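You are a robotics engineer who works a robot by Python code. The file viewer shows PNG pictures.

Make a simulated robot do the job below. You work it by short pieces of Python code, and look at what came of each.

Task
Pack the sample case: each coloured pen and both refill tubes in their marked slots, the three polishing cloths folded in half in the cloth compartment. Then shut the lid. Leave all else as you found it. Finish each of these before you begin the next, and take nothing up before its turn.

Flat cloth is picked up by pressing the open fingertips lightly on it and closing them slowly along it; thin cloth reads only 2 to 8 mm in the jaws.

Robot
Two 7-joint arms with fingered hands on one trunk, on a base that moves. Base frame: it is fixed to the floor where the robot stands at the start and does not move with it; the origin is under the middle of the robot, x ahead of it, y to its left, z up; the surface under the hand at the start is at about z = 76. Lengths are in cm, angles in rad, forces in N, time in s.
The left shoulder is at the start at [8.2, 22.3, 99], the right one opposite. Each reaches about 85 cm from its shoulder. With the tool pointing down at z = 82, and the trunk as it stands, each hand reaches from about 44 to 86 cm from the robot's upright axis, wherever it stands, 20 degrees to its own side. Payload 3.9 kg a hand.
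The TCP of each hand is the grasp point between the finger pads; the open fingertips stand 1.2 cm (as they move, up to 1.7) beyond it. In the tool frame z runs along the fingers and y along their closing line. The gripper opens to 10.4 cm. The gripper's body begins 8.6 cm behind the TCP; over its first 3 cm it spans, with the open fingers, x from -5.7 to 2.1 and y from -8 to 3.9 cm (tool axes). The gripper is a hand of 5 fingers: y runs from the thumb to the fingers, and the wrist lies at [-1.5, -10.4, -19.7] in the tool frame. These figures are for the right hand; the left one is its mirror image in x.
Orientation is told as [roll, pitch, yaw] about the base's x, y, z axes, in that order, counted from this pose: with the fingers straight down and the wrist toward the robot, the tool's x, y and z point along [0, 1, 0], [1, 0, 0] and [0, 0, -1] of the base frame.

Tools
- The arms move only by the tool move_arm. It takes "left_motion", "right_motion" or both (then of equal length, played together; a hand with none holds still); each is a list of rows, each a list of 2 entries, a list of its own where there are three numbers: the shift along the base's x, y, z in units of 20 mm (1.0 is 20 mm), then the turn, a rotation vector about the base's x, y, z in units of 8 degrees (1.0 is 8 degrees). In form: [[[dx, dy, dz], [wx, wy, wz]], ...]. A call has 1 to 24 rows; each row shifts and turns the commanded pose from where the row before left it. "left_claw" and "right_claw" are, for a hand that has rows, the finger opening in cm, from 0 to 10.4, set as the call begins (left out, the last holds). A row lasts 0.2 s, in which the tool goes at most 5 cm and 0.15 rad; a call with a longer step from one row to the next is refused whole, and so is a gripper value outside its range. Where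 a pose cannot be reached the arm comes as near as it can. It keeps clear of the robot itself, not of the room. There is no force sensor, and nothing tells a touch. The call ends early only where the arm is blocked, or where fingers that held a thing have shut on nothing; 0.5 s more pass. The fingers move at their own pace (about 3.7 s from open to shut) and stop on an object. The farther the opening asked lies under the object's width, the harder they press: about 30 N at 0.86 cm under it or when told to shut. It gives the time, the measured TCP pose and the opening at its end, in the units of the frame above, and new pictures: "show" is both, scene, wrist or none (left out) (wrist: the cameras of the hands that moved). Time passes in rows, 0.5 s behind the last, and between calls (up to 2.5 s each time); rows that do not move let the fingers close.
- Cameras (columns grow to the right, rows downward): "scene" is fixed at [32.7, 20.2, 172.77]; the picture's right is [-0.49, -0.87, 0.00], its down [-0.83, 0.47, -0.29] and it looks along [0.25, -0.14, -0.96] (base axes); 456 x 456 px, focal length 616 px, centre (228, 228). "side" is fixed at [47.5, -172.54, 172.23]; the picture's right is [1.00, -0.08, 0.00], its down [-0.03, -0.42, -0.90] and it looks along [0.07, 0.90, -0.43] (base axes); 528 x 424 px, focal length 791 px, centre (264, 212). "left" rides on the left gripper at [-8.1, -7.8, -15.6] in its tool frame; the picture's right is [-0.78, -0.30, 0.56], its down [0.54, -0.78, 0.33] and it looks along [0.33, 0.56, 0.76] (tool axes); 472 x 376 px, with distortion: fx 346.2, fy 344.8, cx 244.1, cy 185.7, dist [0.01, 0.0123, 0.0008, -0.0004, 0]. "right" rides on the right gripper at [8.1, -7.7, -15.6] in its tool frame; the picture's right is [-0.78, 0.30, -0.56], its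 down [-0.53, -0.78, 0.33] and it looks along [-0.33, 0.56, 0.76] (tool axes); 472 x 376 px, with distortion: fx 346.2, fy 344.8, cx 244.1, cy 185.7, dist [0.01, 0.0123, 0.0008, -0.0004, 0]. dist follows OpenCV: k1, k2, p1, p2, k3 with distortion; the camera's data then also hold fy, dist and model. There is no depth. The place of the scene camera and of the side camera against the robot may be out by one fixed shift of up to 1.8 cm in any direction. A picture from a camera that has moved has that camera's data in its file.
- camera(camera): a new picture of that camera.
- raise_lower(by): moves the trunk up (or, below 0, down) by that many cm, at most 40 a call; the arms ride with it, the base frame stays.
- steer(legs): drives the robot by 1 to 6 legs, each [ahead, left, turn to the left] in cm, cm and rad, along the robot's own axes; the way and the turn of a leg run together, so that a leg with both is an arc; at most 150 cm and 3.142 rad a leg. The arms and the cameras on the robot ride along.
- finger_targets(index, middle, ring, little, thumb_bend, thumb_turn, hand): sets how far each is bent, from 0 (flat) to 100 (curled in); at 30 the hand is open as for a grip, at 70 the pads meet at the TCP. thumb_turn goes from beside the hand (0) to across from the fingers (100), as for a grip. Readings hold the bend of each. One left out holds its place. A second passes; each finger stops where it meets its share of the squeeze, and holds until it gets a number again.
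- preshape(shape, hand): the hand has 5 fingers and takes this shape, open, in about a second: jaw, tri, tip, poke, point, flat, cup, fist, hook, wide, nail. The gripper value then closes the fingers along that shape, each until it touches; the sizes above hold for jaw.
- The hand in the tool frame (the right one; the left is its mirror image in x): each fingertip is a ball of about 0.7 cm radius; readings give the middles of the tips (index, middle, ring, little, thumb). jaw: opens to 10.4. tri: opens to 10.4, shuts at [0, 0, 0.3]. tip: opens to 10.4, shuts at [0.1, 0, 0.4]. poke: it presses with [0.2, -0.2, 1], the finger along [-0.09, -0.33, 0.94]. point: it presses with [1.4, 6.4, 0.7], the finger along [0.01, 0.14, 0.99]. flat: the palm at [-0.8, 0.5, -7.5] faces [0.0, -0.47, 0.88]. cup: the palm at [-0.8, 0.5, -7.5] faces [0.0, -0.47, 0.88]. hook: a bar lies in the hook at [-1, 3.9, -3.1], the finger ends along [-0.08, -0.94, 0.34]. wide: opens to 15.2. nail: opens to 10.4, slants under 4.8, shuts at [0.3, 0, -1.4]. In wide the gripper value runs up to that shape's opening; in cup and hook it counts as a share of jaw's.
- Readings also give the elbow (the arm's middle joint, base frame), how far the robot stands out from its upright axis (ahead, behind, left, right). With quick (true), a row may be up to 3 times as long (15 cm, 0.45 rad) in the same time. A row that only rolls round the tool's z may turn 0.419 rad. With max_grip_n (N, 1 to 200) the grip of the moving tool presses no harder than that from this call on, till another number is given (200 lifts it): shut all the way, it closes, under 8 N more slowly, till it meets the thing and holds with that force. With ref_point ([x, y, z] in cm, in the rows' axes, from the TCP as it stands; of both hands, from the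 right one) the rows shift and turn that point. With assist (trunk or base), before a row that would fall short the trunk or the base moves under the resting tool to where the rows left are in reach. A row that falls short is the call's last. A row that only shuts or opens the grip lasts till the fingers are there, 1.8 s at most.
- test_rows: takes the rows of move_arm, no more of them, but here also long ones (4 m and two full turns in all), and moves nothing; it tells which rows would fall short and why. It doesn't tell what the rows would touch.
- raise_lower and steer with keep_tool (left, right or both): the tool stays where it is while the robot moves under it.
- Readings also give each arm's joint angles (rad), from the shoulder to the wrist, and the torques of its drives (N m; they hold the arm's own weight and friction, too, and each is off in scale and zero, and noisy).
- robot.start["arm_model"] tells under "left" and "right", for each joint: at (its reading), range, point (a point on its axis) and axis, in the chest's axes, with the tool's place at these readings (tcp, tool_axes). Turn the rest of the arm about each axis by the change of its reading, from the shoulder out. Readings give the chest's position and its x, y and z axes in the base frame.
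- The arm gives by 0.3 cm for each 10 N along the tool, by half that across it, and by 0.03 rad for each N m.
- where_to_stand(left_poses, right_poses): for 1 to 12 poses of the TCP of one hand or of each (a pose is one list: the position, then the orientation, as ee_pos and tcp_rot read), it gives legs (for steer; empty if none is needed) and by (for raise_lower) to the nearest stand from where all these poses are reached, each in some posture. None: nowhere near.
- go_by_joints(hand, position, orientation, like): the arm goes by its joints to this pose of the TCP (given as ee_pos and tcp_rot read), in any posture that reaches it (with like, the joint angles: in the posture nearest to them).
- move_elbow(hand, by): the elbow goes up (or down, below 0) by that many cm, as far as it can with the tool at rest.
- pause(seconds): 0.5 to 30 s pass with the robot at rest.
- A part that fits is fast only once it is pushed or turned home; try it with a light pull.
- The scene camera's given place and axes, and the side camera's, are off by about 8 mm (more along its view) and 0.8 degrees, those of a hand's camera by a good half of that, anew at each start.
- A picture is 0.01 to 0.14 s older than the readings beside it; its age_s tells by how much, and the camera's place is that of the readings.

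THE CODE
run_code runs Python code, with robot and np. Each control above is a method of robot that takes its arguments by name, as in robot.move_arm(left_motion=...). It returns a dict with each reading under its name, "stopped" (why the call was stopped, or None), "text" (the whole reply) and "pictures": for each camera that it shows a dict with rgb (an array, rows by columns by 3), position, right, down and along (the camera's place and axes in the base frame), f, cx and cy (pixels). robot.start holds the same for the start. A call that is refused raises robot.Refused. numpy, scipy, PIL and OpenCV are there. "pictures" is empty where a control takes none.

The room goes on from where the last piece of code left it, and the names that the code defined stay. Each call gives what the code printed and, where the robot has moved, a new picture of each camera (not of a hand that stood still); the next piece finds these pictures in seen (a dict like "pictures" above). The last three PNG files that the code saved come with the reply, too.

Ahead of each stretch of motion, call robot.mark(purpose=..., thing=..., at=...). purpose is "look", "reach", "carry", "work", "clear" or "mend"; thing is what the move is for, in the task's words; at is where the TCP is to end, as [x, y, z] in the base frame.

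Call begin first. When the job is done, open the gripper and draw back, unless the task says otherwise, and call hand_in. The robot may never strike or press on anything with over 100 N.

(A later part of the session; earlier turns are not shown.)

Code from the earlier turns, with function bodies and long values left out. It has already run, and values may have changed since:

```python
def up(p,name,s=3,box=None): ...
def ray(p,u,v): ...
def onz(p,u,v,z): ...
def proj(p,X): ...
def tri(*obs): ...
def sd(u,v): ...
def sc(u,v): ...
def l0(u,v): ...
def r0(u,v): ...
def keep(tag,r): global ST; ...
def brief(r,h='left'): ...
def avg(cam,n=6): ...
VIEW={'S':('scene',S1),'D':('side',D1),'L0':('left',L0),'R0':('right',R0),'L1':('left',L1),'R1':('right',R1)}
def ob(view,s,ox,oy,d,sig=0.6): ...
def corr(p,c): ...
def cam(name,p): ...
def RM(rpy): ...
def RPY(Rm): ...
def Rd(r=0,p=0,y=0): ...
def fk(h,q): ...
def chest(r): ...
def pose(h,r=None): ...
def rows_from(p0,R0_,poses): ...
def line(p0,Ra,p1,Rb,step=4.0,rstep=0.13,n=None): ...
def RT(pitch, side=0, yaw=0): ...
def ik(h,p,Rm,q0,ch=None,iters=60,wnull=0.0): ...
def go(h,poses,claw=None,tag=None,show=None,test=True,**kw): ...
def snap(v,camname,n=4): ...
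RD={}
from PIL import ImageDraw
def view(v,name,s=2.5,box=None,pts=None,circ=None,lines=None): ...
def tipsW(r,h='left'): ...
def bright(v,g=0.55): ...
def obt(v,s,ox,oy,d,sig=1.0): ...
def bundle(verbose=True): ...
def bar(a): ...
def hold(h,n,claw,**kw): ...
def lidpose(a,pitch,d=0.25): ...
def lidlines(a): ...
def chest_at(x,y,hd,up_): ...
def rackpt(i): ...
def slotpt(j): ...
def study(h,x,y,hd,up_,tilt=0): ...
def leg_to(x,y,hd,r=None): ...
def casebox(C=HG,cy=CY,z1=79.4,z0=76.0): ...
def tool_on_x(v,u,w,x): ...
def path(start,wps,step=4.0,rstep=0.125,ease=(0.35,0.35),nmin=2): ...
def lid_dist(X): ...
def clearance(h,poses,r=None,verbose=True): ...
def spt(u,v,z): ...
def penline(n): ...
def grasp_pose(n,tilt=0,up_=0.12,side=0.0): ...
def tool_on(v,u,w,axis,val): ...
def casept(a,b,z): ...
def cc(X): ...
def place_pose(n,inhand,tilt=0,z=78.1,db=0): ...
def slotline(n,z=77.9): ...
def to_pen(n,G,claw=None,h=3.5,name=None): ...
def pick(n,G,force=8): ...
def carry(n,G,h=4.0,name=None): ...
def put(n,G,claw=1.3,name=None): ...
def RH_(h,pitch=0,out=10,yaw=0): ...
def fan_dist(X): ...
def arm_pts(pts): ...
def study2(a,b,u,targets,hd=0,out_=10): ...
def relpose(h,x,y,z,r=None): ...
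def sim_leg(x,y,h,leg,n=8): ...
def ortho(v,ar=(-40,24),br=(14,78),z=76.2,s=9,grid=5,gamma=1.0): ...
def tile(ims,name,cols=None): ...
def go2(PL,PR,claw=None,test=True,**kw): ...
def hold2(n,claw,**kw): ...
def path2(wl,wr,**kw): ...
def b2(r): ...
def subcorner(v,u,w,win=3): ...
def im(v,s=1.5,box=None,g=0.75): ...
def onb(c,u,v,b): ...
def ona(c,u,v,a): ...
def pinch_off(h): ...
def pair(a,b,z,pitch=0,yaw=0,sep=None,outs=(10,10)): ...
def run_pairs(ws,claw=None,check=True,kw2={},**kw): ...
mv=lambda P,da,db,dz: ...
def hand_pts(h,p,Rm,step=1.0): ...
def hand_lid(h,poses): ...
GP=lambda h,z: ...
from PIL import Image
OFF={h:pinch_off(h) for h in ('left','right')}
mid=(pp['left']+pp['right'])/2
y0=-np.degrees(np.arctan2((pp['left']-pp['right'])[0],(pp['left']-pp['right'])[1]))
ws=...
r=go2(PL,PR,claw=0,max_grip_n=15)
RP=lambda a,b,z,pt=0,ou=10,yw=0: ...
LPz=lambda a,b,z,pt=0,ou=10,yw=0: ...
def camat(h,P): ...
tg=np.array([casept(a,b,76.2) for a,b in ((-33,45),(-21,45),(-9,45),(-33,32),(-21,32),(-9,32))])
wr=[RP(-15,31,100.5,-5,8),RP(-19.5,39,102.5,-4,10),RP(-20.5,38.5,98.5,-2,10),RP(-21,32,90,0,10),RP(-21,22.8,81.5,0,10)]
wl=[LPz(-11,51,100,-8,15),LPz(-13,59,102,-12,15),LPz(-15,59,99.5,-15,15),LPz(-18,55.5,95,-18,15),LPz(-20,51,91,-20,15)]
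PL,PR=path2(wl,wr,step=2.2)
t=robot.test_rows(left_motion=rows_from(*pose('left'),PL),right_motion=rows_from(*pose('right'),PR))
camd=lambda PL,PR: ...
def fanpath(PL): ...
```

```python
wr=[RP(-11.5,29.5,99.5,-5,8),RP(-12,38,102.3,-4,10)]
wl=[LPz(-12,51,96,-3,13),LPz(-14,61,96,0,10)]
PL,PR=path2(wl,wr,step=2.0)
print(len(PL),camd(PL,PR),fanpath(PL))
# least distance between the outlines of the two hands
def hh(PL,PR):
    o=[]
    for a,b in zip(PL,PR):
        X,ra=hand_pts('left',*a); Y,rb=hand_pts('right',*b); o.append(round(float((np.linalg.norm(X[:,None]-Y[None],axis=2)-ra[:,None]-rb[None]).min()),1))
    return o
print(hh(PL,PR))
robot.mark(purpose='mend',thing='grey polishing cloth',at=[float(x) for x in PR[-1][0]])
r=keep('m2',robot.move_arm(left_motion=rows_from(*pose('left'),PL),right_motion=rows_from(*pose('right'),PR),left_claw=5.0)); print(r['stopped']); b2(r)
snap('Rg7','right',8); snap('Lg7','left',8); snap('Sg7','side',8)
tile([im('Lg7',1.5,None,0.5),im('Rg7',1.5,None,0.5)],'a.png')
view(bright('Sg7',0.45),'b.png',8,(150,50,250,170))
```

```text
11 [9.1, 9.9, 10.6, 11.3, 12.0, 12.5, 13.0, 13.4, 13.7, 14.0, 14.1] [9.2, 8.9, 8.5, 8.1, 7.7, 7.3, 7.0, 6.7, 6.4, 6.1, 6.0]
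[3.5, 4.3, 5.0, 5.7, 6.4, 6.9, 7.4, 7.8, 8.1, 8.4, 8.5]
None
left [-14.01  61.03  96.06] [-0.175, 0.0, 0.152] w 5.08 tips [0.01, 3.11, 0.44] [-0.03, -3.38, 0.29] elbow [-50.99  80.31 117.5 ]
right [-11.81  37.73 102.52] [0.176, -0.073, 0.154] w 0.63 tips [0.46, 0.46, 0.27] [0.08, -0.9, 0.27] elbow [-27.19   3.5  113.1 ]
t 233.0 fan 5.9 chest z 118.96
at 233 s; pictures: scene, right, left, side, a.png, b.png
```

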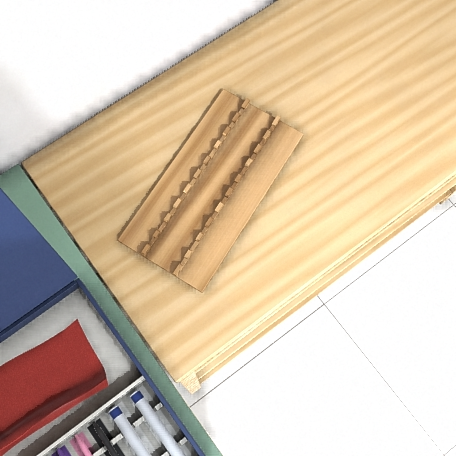

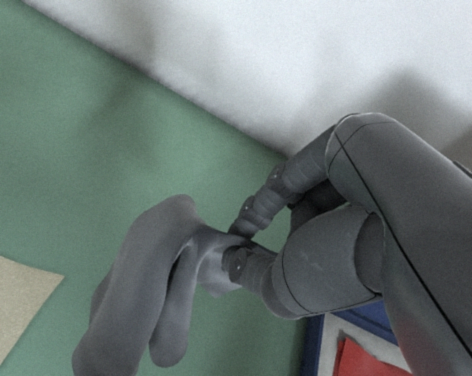

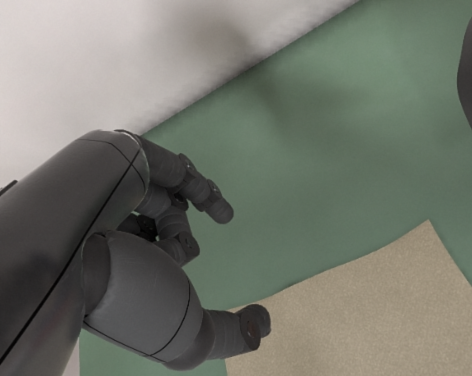

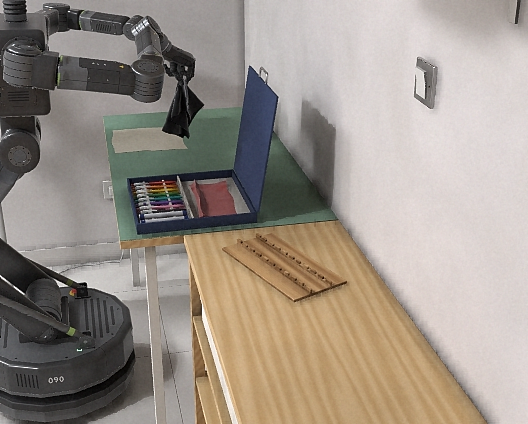

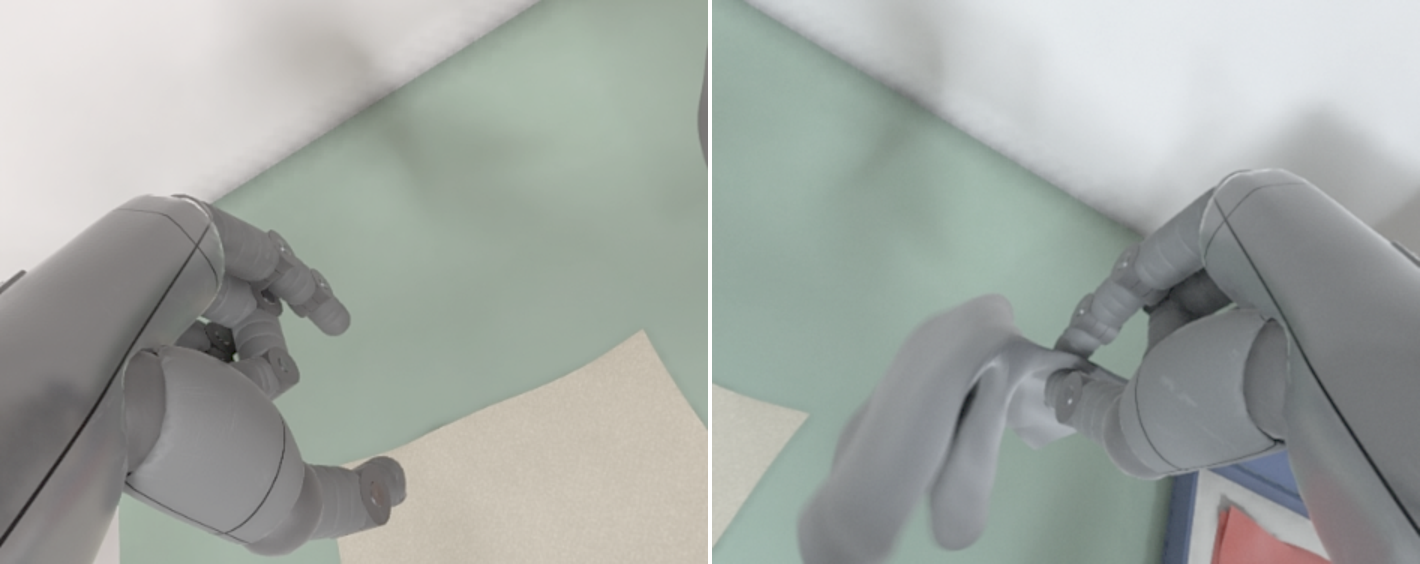

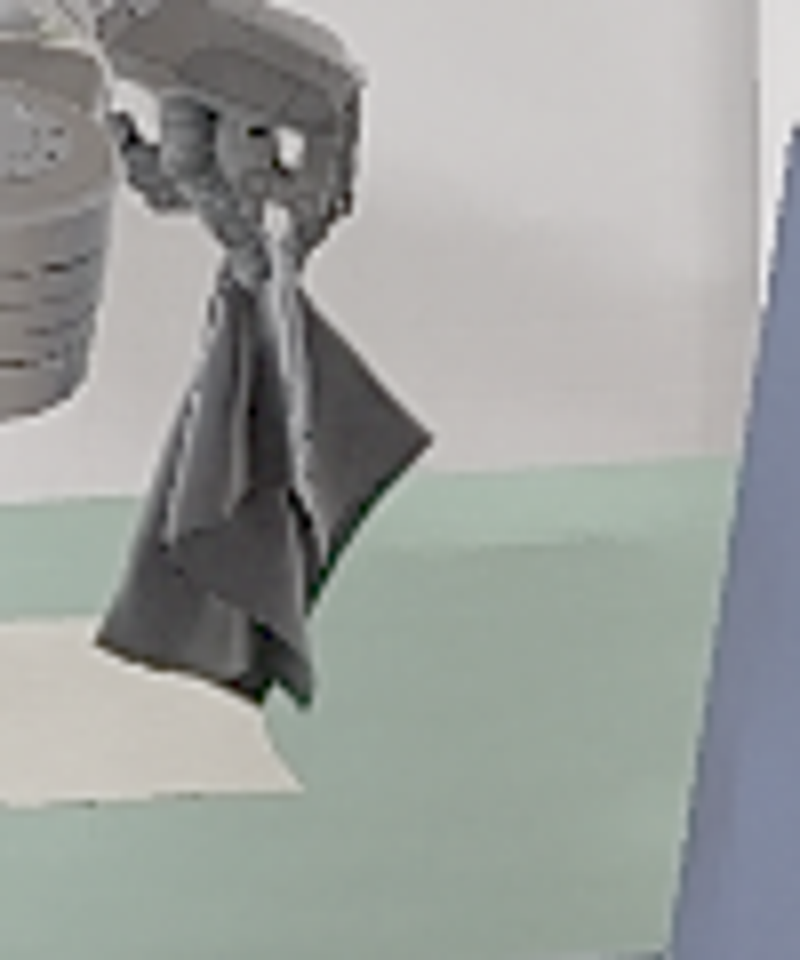

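```python
wr=[RP(-10.5,37.5,99,-3,10),RP(-9.5,34.5,93,-2,10),RP(-9.5,28.5,85.5,0,8),RP(-9.5,23.2,80,0,6)]
wl=[LPz(-15,59.5,95,0,10),LPz(-16,56.5,93,0,10),LPz(-17.5,52.5,90.5,0,10),LPz(-18.5,48.5,88,0,10)]
PL,PR=path2(wl,wr,step=1.7)
print(len(PL),camd(PL,PR),fanpath(PL),hh(PL,PR),hand_lid('right',PR))
robot.mark(purpose='mend',thing='grey polishing cloth',at=[float(x) for x in PR[-1][0]])
r=go2(PL,PR); b2(r)
snap('Rg8','right',8); snap('Lg8','left',8); snap('Sg8','side',8)
tile([im('Lg8',1.7,None,0.45),im('Rg8',1.7,None,0.45)],'a.png')
tile([ortho('Lg8',(-26,6),(16,50),s=16,gamma=0.45),ortho('Rg8',(-26,6),(16,50),s=16,gamma=0.45)],'b.png')
view(bright('Sg8',0.45),'c.png',8,(140,100,250,190))
```

```text
18 [13.8, 13.4, 13.1, 12.9, 12.9, 13.1, 13.3, 13.6, 14.0, 14.5, 15.0, 15.4, 15.9, 16.4, 17.0, 17.6, 18.2, 18.6] [5.9, 5.9, 5.9, 5.9, 6.0, 6.0, 6.1, 6.1, 6.2, 6.3, 6.3, 6.4, 6.5, 6.6, 6.7, 6.8, 6.9, 7.0] [8.2, 7.8, 7.5, 7.3, 7.3, 7.5, 7.7, 8.0, 8.4, 8.9, 9.4, 9.8, 10.3, 10.8, 11.4, 12.0, 12.6, 13.0] [18.6 17.9 17.1 16.3 15.4 14.5 13.6 12.7 11.9 11.  10.2  9.4  8.7  8.   7.4  6.9  6.6  6.4]
left [-18.52  48.4   87.94] [-0.175, 0.002, 0.152] w 5.08 tips [0.01, 3.11, 0.44] [-0.03, -3.38, 0.29] elbow [-45.8   77.87 113.  ]
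right [-9.23 22.81 80.25] [0.105, -0.002, 0.159] w 0.49 tips [0.46, 0.46, 0.27] [0.08, -0.9, 0.27] elbow [-33.01  -7.84 103.6 ]
t 237.5 fan 6.9 chest z 119.0
at 238 s; pictures: scene, right, left, side, a.png, b.png, c.png
```

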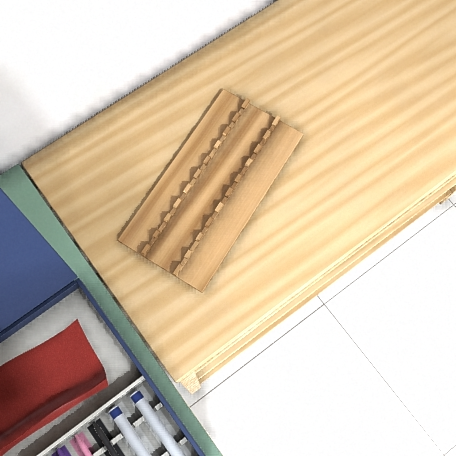

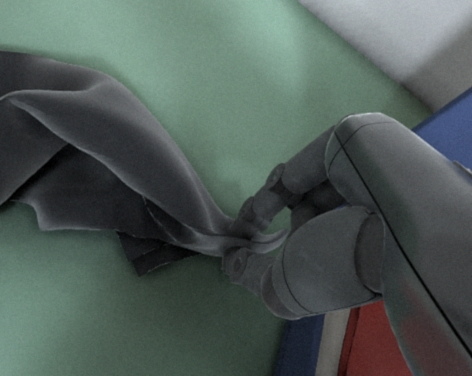

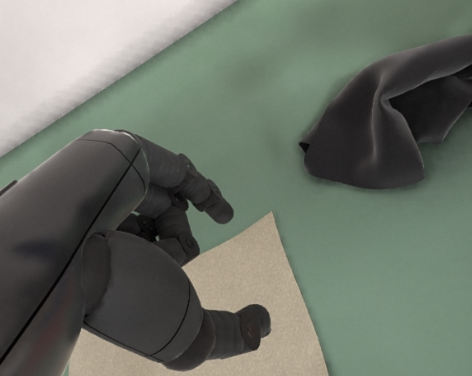

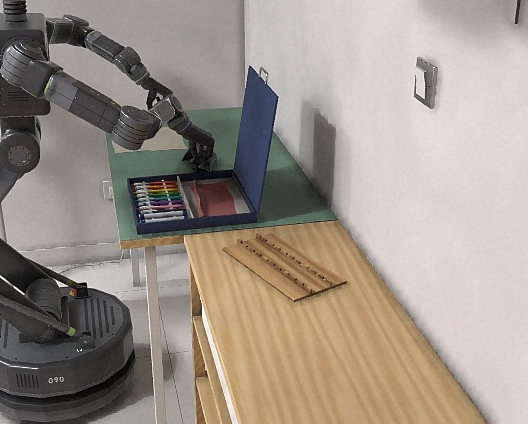

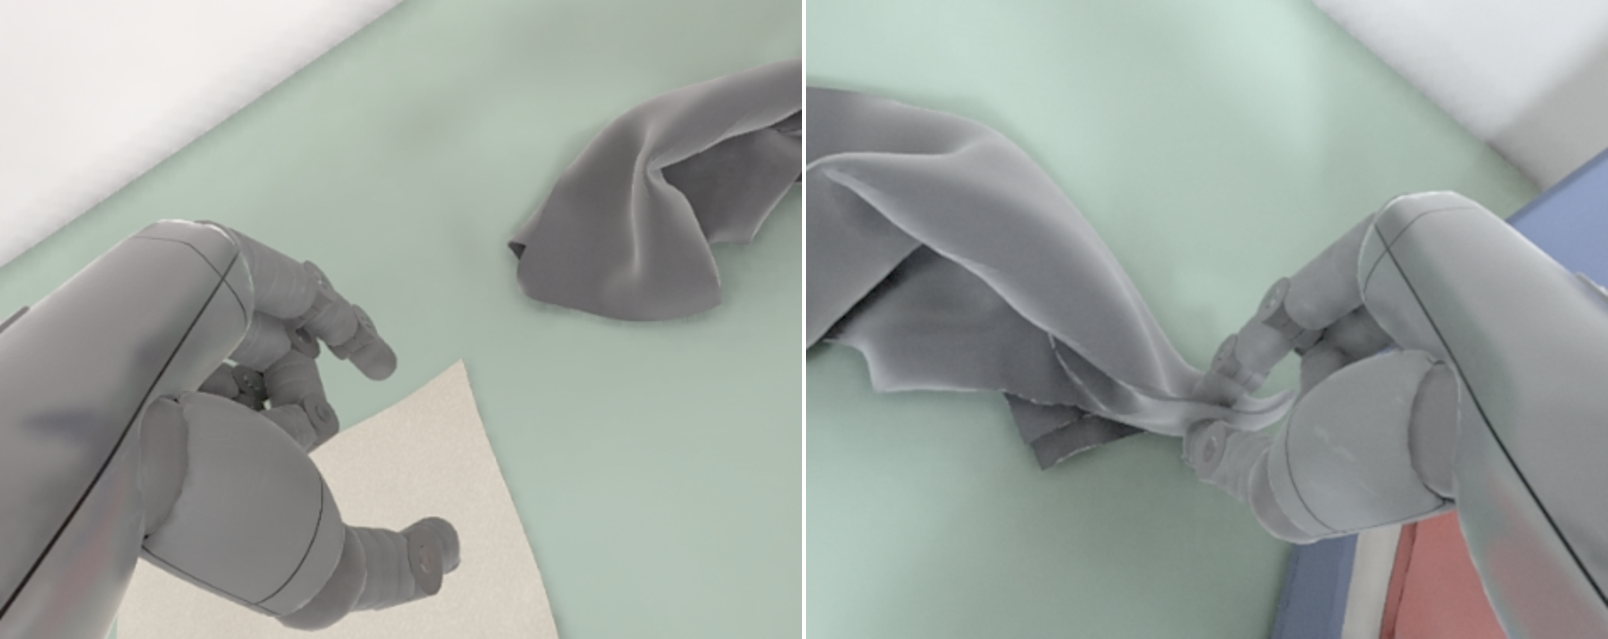

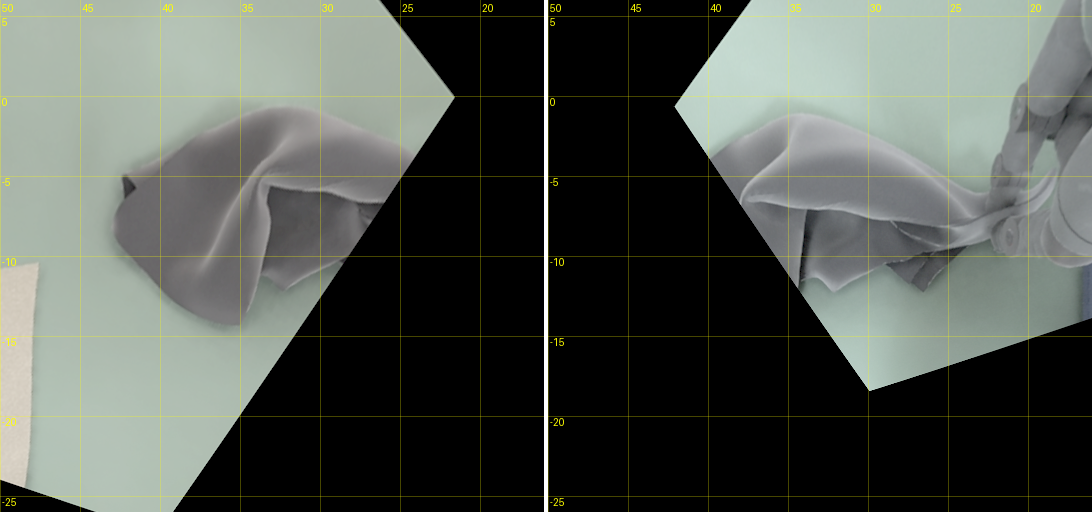

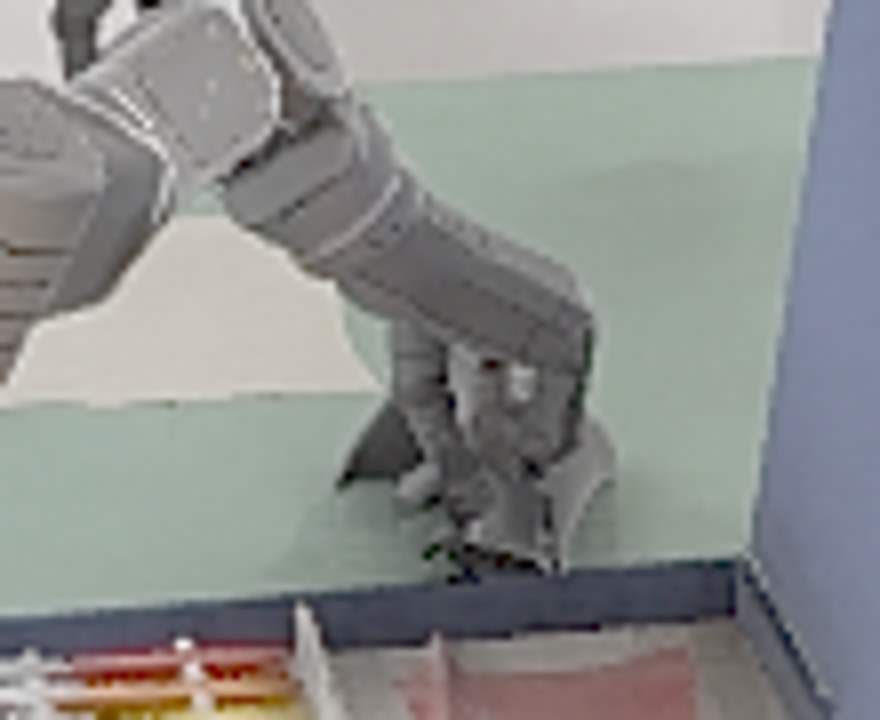

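```python
def enh(v,box,s,lo=10,hi=110,name=None):
    x=VIEW[v][1]['rgb'].astype(float); x=np.clip((x-lo)/(hi-lo),0,1)**0.8*255
    I=Image.fromarray(x.astype(np.uint8)).crop(box); I=I.resize((int(I.width*s),int(I.height*s)),Image.BICUBIC)
    d=ImageDraw.Draw(I,'RGBA')
    for u in range((box[0]//20+1)*20,box[2],20): d.line([(u-box[0])*s,0,(u-box[0])*s,8],fill=(255,0,0,255)); d.text(((u-box[0])*s+2,8),str(u),fill=(255,0,0))
    for w in range((box[1]//20+1)*20,box[3],20): d.line([0,(w-box[1])*s,8,(w-box[1])*s],fill=(255,0,0,255)); d.text((10,(w-box[1])*s-4),str(w),fill=(255,0,0))
    if name: I.save(name)
    return I
snap('Rg8','right',16); snap('Lg8','left',16)
enh('Lg8',(285,20,472,205),6,name='a.png'); enh('Rg8',(0,40,300,290),4.2,name='b.png')
```

```text
at 238 s; pictures: a.png, b.png
```

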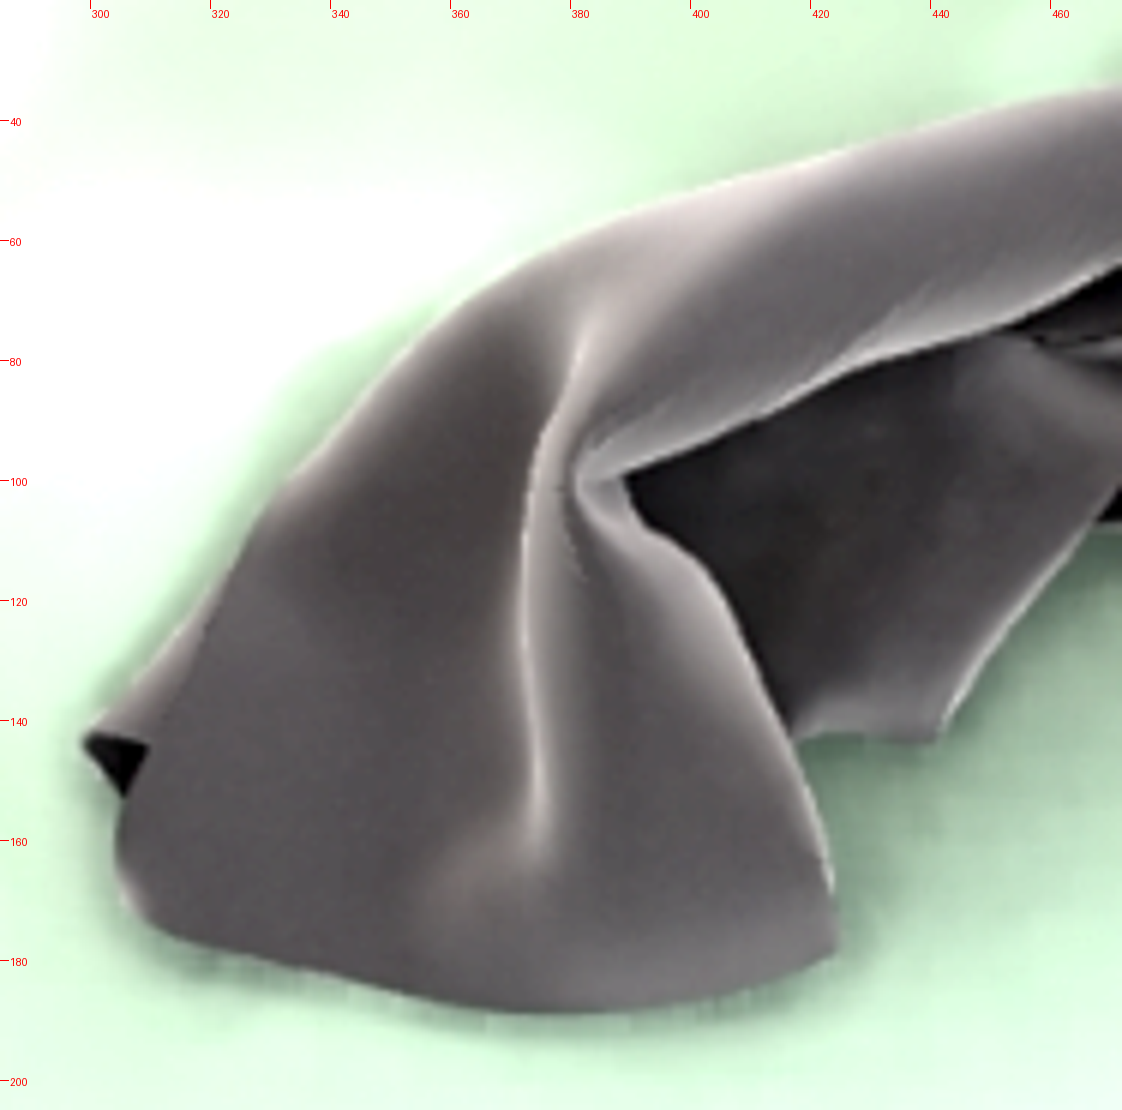

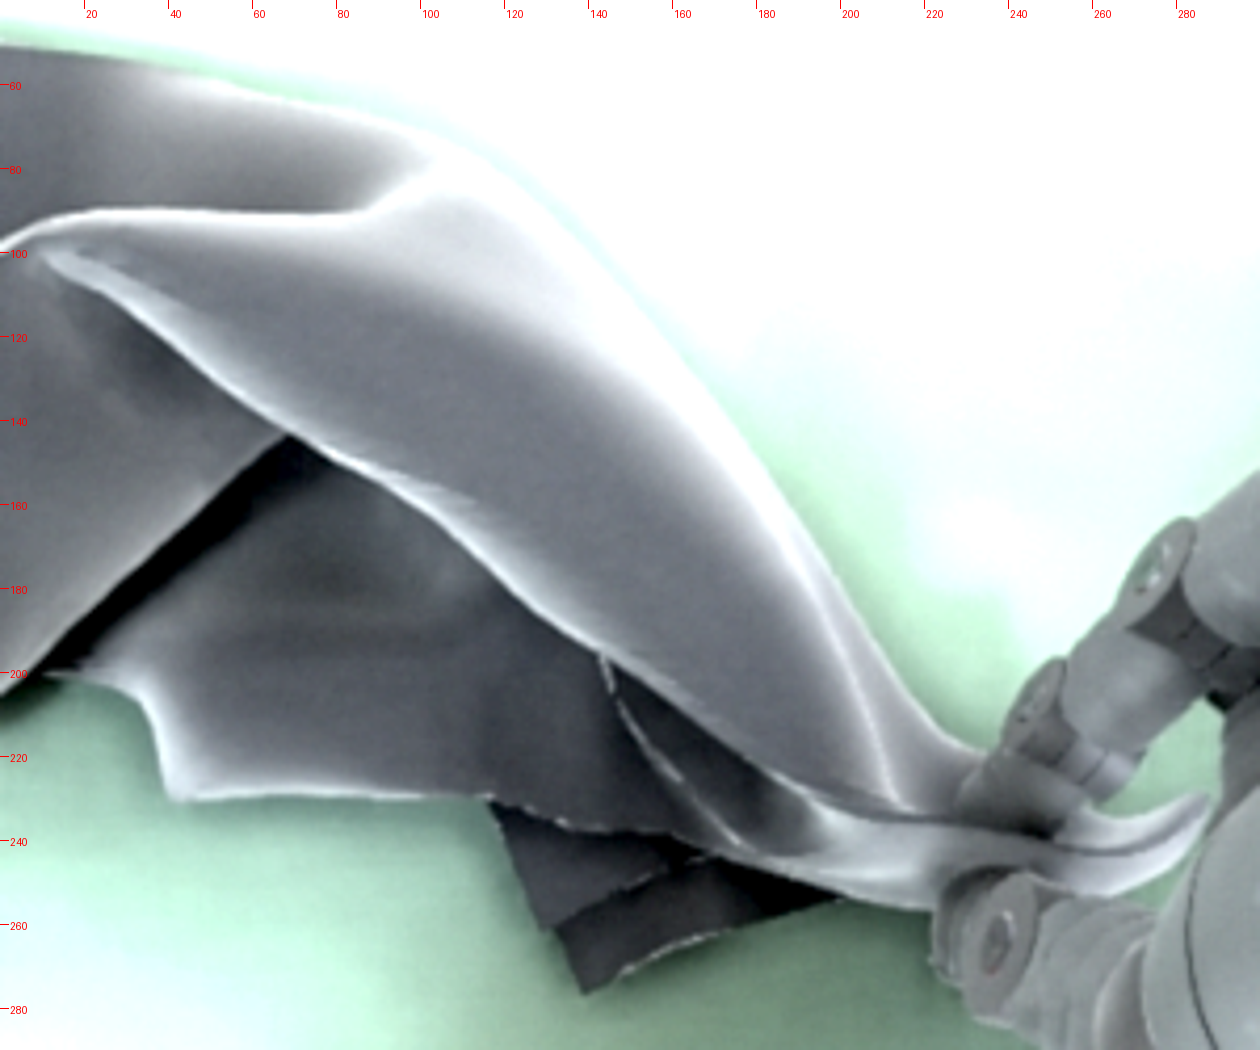

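```python
L8,R8,S8=cam(*VIEW['Lg8']),cam(*VIEW['Rg8']),cam(*VIEW['Sg8'])
for nm,obs in dict(tip=[(L8,424,177),(S8,182.3,161)],kink=[(L8,381,98),(R8,10,100)],cone=[(L8,441,143),(R8,40,230)],top=[(L8,385,72),(R8,88,89)],cor=[(R8,139,276),(S8,193.5,169.5)]).items():
    X,e=tri(*obs); print(nm,cc(X),e)
for nm,(u,v) in dict(poke=(299,143),round_=(306,170),hem1=(340,182),hem2=(380,188.5),tip=(424,177),ridge_end=(375,162),ridge_mid=(372,125),p2=(328,104)).items():
    print(nm,[cc(onz(L8,u,v,z))[:2].round(1).tolist() for z in (76.1,77,78,79,80)])
snap('Sg8','side',32)
enh('Sg8',(170,135,230,180),16,10,140,'a.png')
enh('Sg7',(155,75,210,145),14,10,110,'b.png')
enh('Rg7',(60,185,270,376),5,10,120,'c.png')
```

```text
tip [-14.15  35.04  76.42] [0.08, 0.08]
kink [-9.38 35.36 81.84] [0.11, 0.11]
cone [-12.18  32.26  76.19] [0.06, 0.06]
top [-6.52 33.61 81.1 ] [0.05, 0.05]
cor [-11.9   26.59  76.34] [0.32, 0.32]
poke [[-4.8, 42.3], [-5.5, 42.3], [-6.3, 42.3], [-7.0, 42.3], [-7.8, 42.3]]
round_ [[-8.1, 43.0], [-8.7, 43.0], [-9.3, 43.0], [-9.9, 42.9], [-10.6, 42.9]]
hem1 [[-10.9, 40.9], [-11.4, 40.9], [-12.0, 41.0], [-12.5, 41.0], [-13.1, 41.1]]
hem2 [[-13.3, 38.3], [-13.7, 38.4], [-14.1, 38.6], [-14.6, 38.7], [-15.1, 38.9]]
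tip [[-14.1, 35.0], [-14.5, 35.2], [-14.9, 35.5], [-15.3, 35.7], [-15.8, 36.0]]
ridge_end [[-10.8, 37.4], [-11.3, 37.6], [-11.8, 37.7], [-12.4, 37.9], [-12.9, 38.1]]
ridge_mid [[-7.2, 35.7], [-7.8, 35.9], [-8.5, 36.2], [-9.1, 36.4], [-9.8, 36.6]]
p2 [[-2.3, 37.9], [-3.0, 38.0], [-3.9, 38.2], [-4.7, 38.3], [-5.6, 38.5]]
at 238 s; pictures: a.png, b.png, c.png
```

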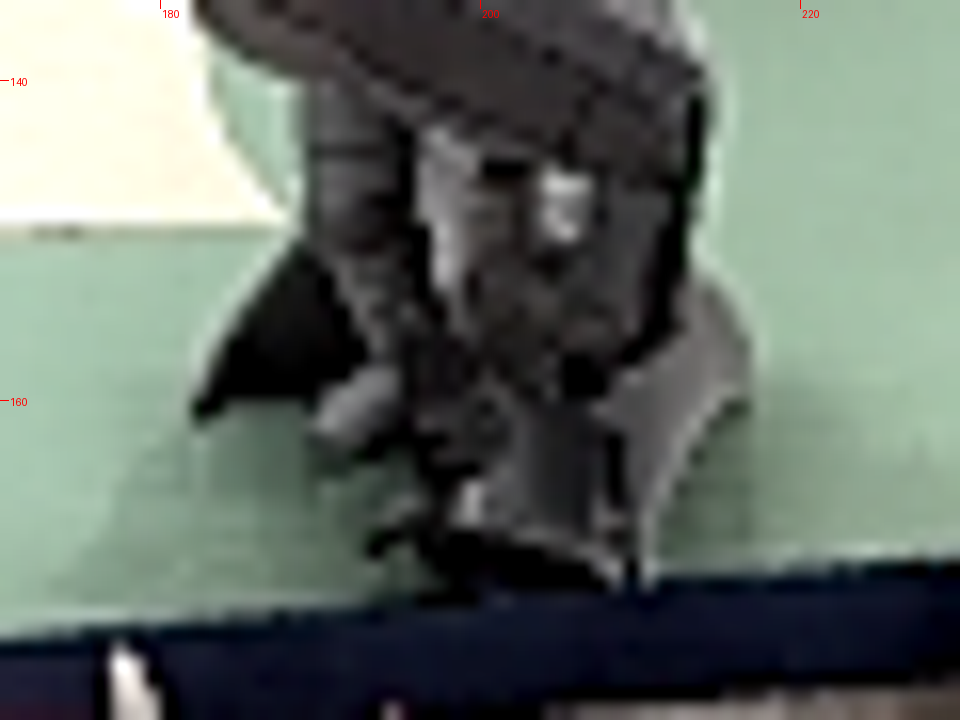

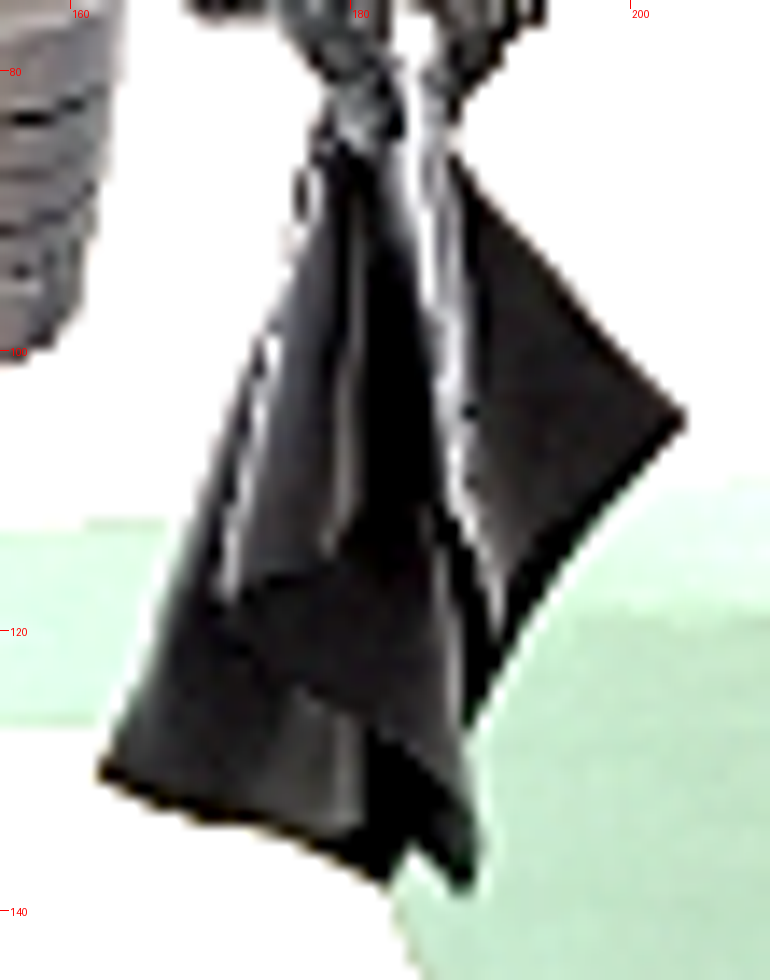

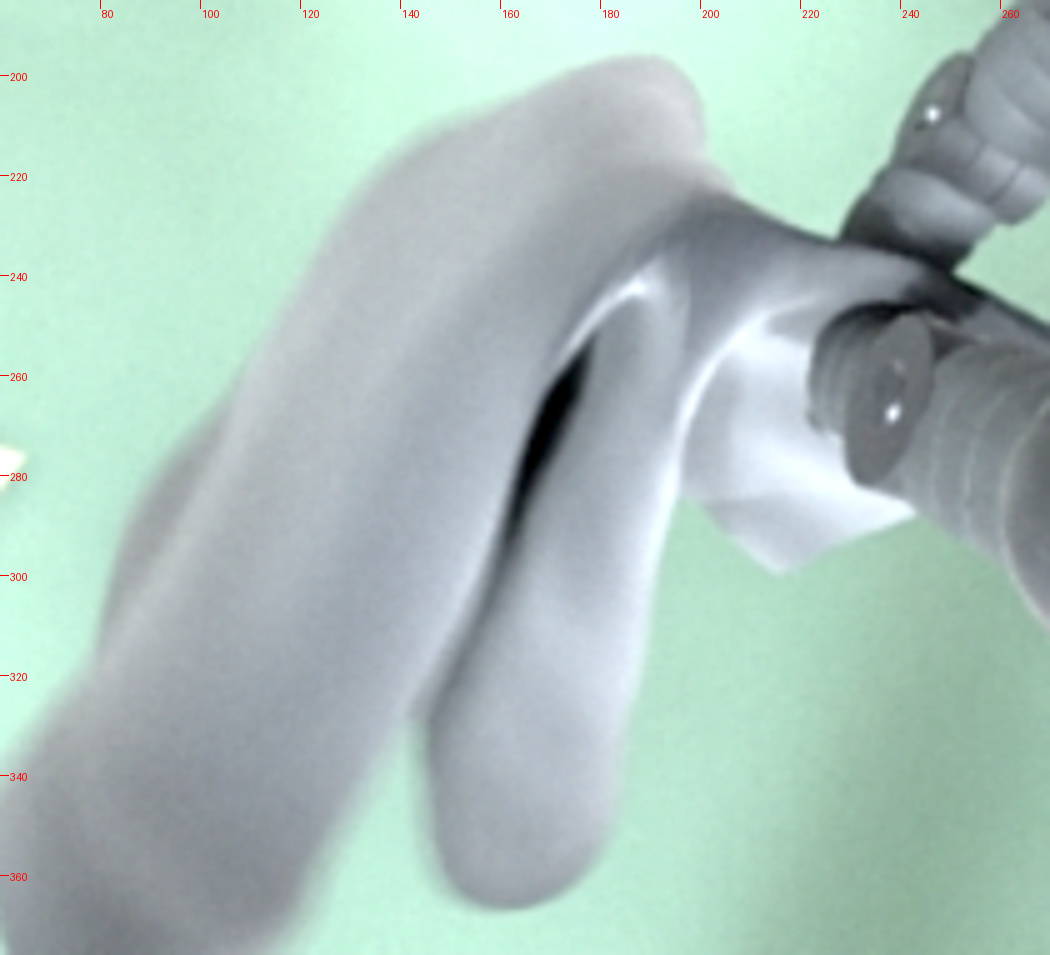

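```python
wr=[RP(-11.5,22,85.5,0,10),RP(-14,18.8,89.8,0,15)]
wl=[LPz(-19,46,87,0,14),LPz(-19,42,85.5,0,20)]
PL,PR=path2(wl,wr,step=1.3)
print(len(PL),camd(PL,PR),fanpath(PL),hh(PL,PR),hand_lid('right',PR))
print(np.round(proj(camat('left',PL[-1]),np.array([casept(-14,35,76.2),casept(-4,40,76.2),casept(-14,28,82)]))))
robot.mark(purpose='mend',thing='grey polishing cloth',at=[float(x) for x in PR[-1][0]])
r=go2(PL,PR); b2(r)
snap('Rg9','right',12); snap('Lg9','left',12); snap('Sg9','side',16)
enh('Lg9',(200,0,472,376),3,name='a.png'); enh('Rg9',(0,100,300,376),3.5,name='b.png')
enh('Sg9',(160,110,230,180),12,10,140,'c.png')
```

```text
11 [18.2, 17.7, 17.2, 16.8, 16.6, 16.6, 16.8, 17.1, 17.7, 18.3, 18.7] [6.9, 6.9, 6.9, 7.0, 7.0, 7.0, 7.0, 7.1, 7.1, 7.2, 7.2] [12.6, 12.1, 11.6, 11.2, 11.0, 11.0, 11.2, 11.5, 12.1, 12.7, 13.1] [ 6.6  7.1  7.6  8.   8.3  8.7  9.1  9.5  9.9 10.4 10.6]
[[326. 211.]
 [237. 150.]
 [416. 134.]]
left [-18.92  42.04  85.51] [-0.344, -0.004, 0.159] w 5.08 tips [0.01, 3.11, 0.44] [-0.03, -3.38, 0.29] elbow [-43.76  76.04 110.1 ]
right [-13.79  18.51  89.99] [0.258, 0.005, 0.157] w 0.49 tips [0.46, 0.46, 0.27] [0.08, -0.9, 0.27] elbow [-36.   -15.97 107.6 ]
t 240.7 fan 7.2 chest z 118.97
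at 241 s; pictures: scene, right, left, side, a.png, b.png, c.png
```

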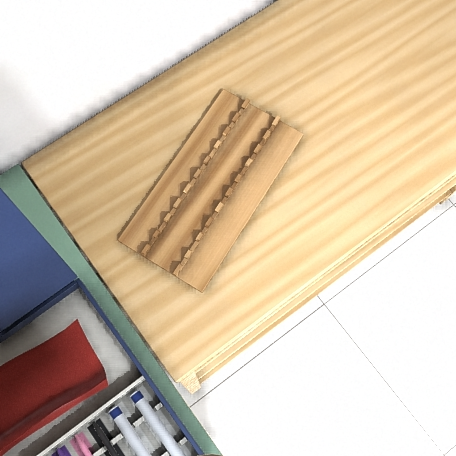

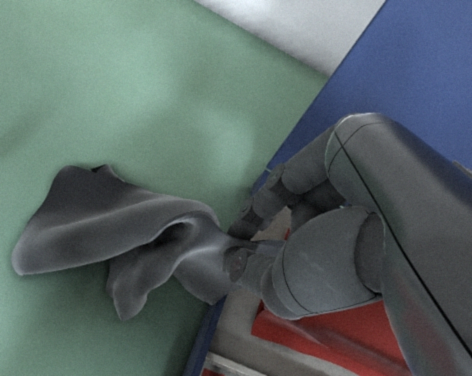

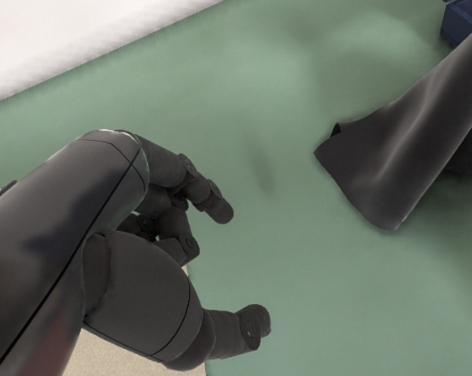

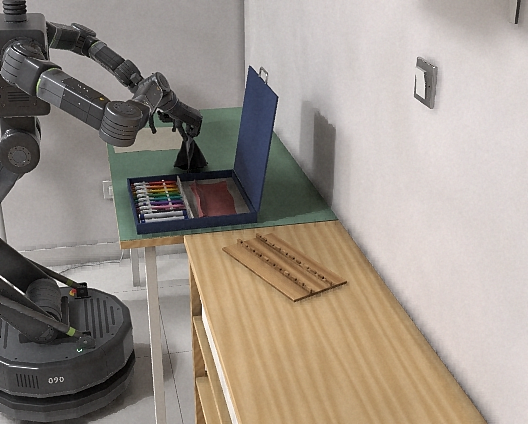

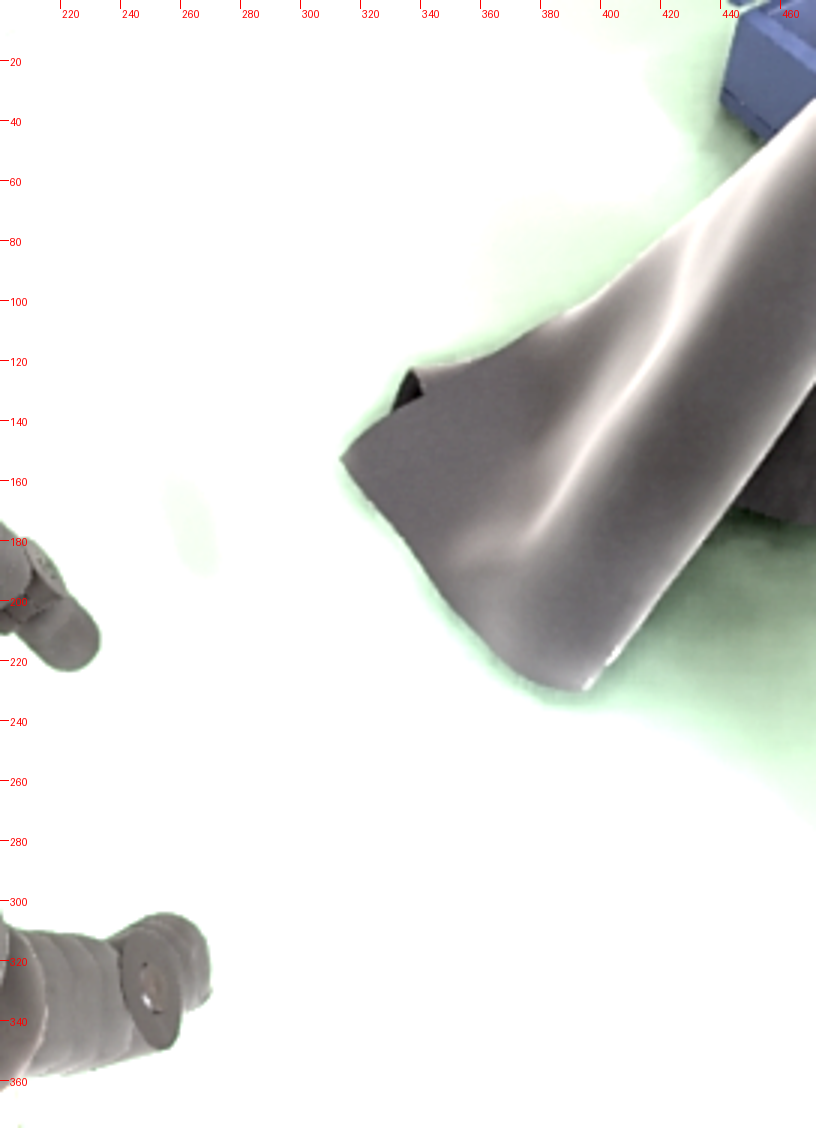

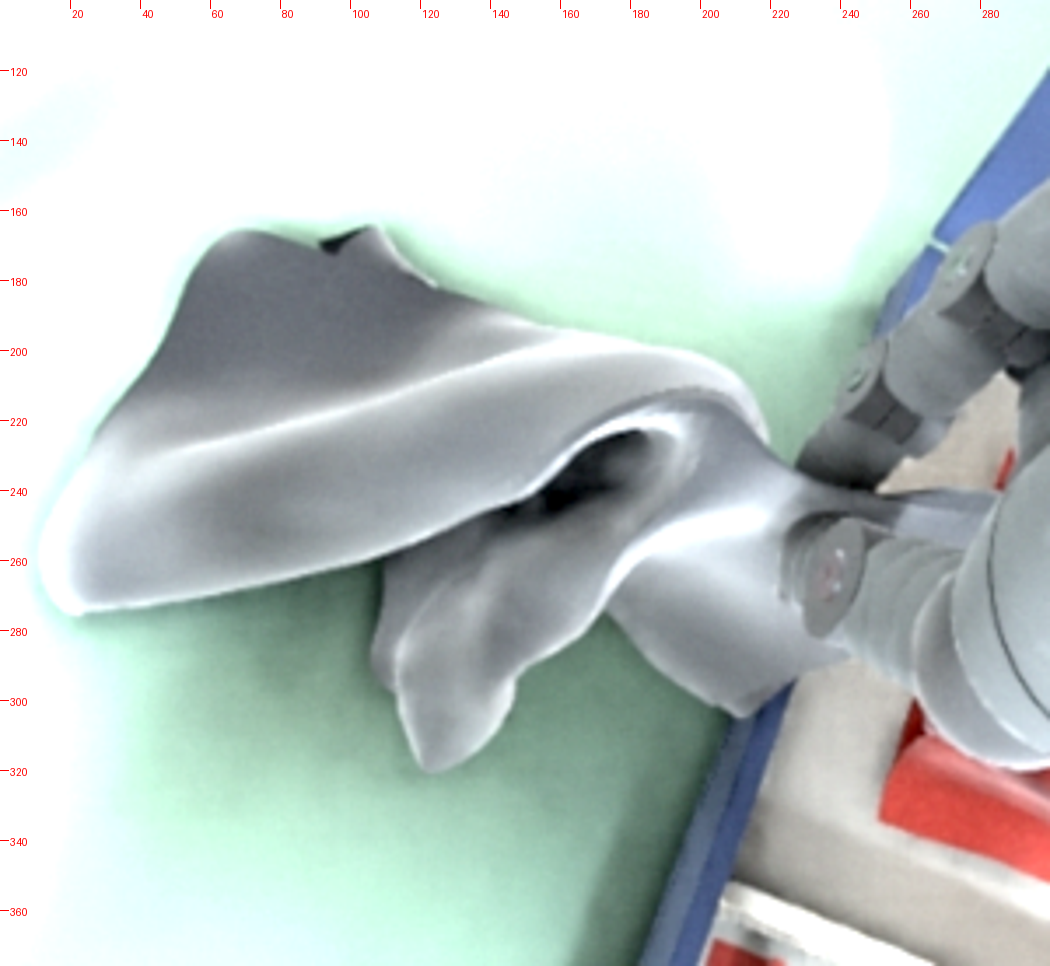

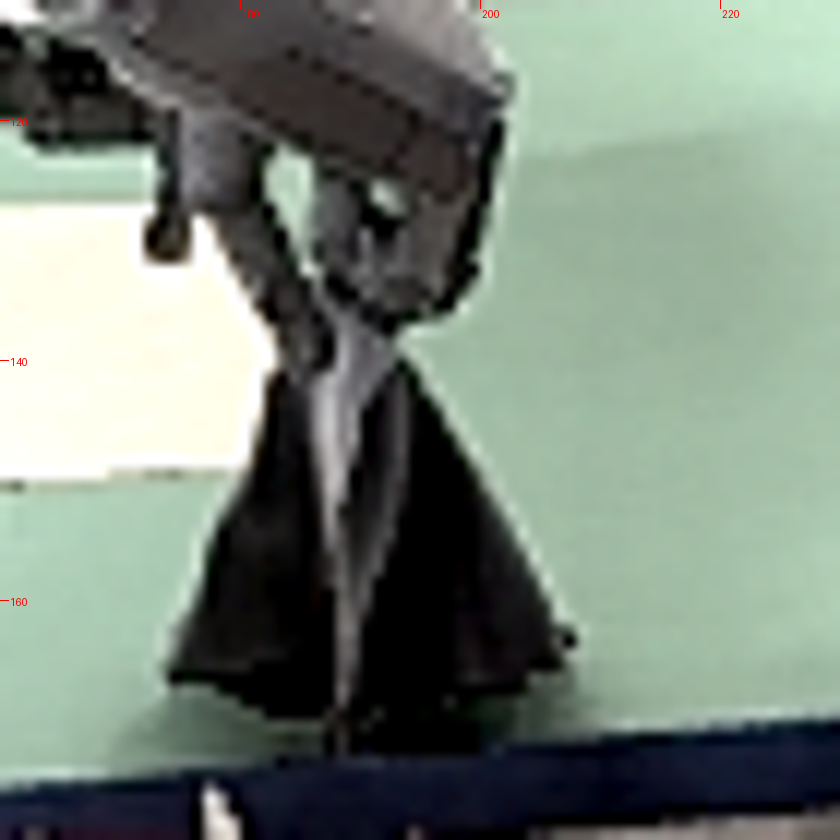

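```python
L9,R9,S9=cam(*VIEW['Lg9']),cam(*VIEW['Rg9']),cam(*VIEW['Sg9'])
Pp=pose('right')[0]+pose('right')[1]@OFF['right']; print('P',cc(Pp))
for nm,obs in dict(tip=[(L9,395,229),(R9,22,275)],poke=[(L9,337,123),(R9,106,165)],notch=[(L9,341,131),(R9,96,172)],cor=[(L9,314,153),(R9,62,168)],ridge_end=[(L9,378,178),(R9,55,228)]).items():
    X,e=tri(*obs); print(nm,cc(X),e,'dist P',np.linalg.norm(X-Pp).round(1))
def curve3(cA,ptsA,cB,ptsB):
    out=[]; B=np.array(ptsB,float); B=np.vstack([np.linspace(B[i],B[i+1],30) for i in range(len(B)-1)])
    for u,v in ptsA:
        best=min((tri((cA,u,v),(cB,*b_)) for b_ in B),key=lambda t:t[1][0]); out.append(best[0]); print((u,v),cc(best[0]),best[1],np.linalg.norm(best[0]-Pp).round(1))
    return np.array(out)
print('crest'); C=curve3(L9,[(405,217),(420,197),(445,165),(471,128)],R9,[(22,275),(50,271),(80,265),(110,257),(150,240)])
H=np.array([onz(L9,u,v,76.2) for u,v in [(341,131),(330,137),(314,153),(333,178),(347,199),(370,222),(383,228),(395,229)]]); print(np.round([cc(x) for x in H],1)); print(np.linalg.norm(np.diff(H,axis=0),axis=1).round(1))
tile([ortho('Lg9',(-24,0),(14,42),s=20,gamma=0.45),ortho('Rg9',(-24,0),(14,42),s=20,gamma=0.45)],'b.png')
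```

```text
P [-14.01  18.84  89.8 ]
tip [-17.45  31.07  75.99] [0.04, 0.04] dist P 18.8
poke [-6.27 30.49 76.8 ] [0.06, 0.06] dist P 19.1
notch [-7.57 30.73 77.2 ] [0.02, 0.02] dist P 18.5
cor [-8.13 33.63 76.32] [0.1, 0.1] dist P 20.9
ridge_end [-13.77  30.58  77.89] [0.01, 0.01] dist P 16.7
crest
(405, 217) [-17.01  30.08  76.48] [0.0, 0.0] 17.7
(420, 197) [-16.42  28.69  77.6 ] [0.0, 0.0] 15.9
(445, 165) [-15.91  26.94  80.  ] [0.0, 0.0] 12.9
(471, 128) [-15.22  25.24  82.24] [0.0, 0.0] 10.0
[[ -6.8  30.4  76.2]
 [ -6.9  31.6  76.2]
 [ -7.9  33.6  76.2]
 [-11.2  33.3  76.2]
 [-13.6  33.1  76.2]
 [-16.2  32.5  76.2]
 [-17.1  31.9  76.2]
 [-17.5  31.1  76.2]]
[1.2 2.3 3.3 2.4 2.7 1.1 0.9]
at 241 s; pictures: b.png
```

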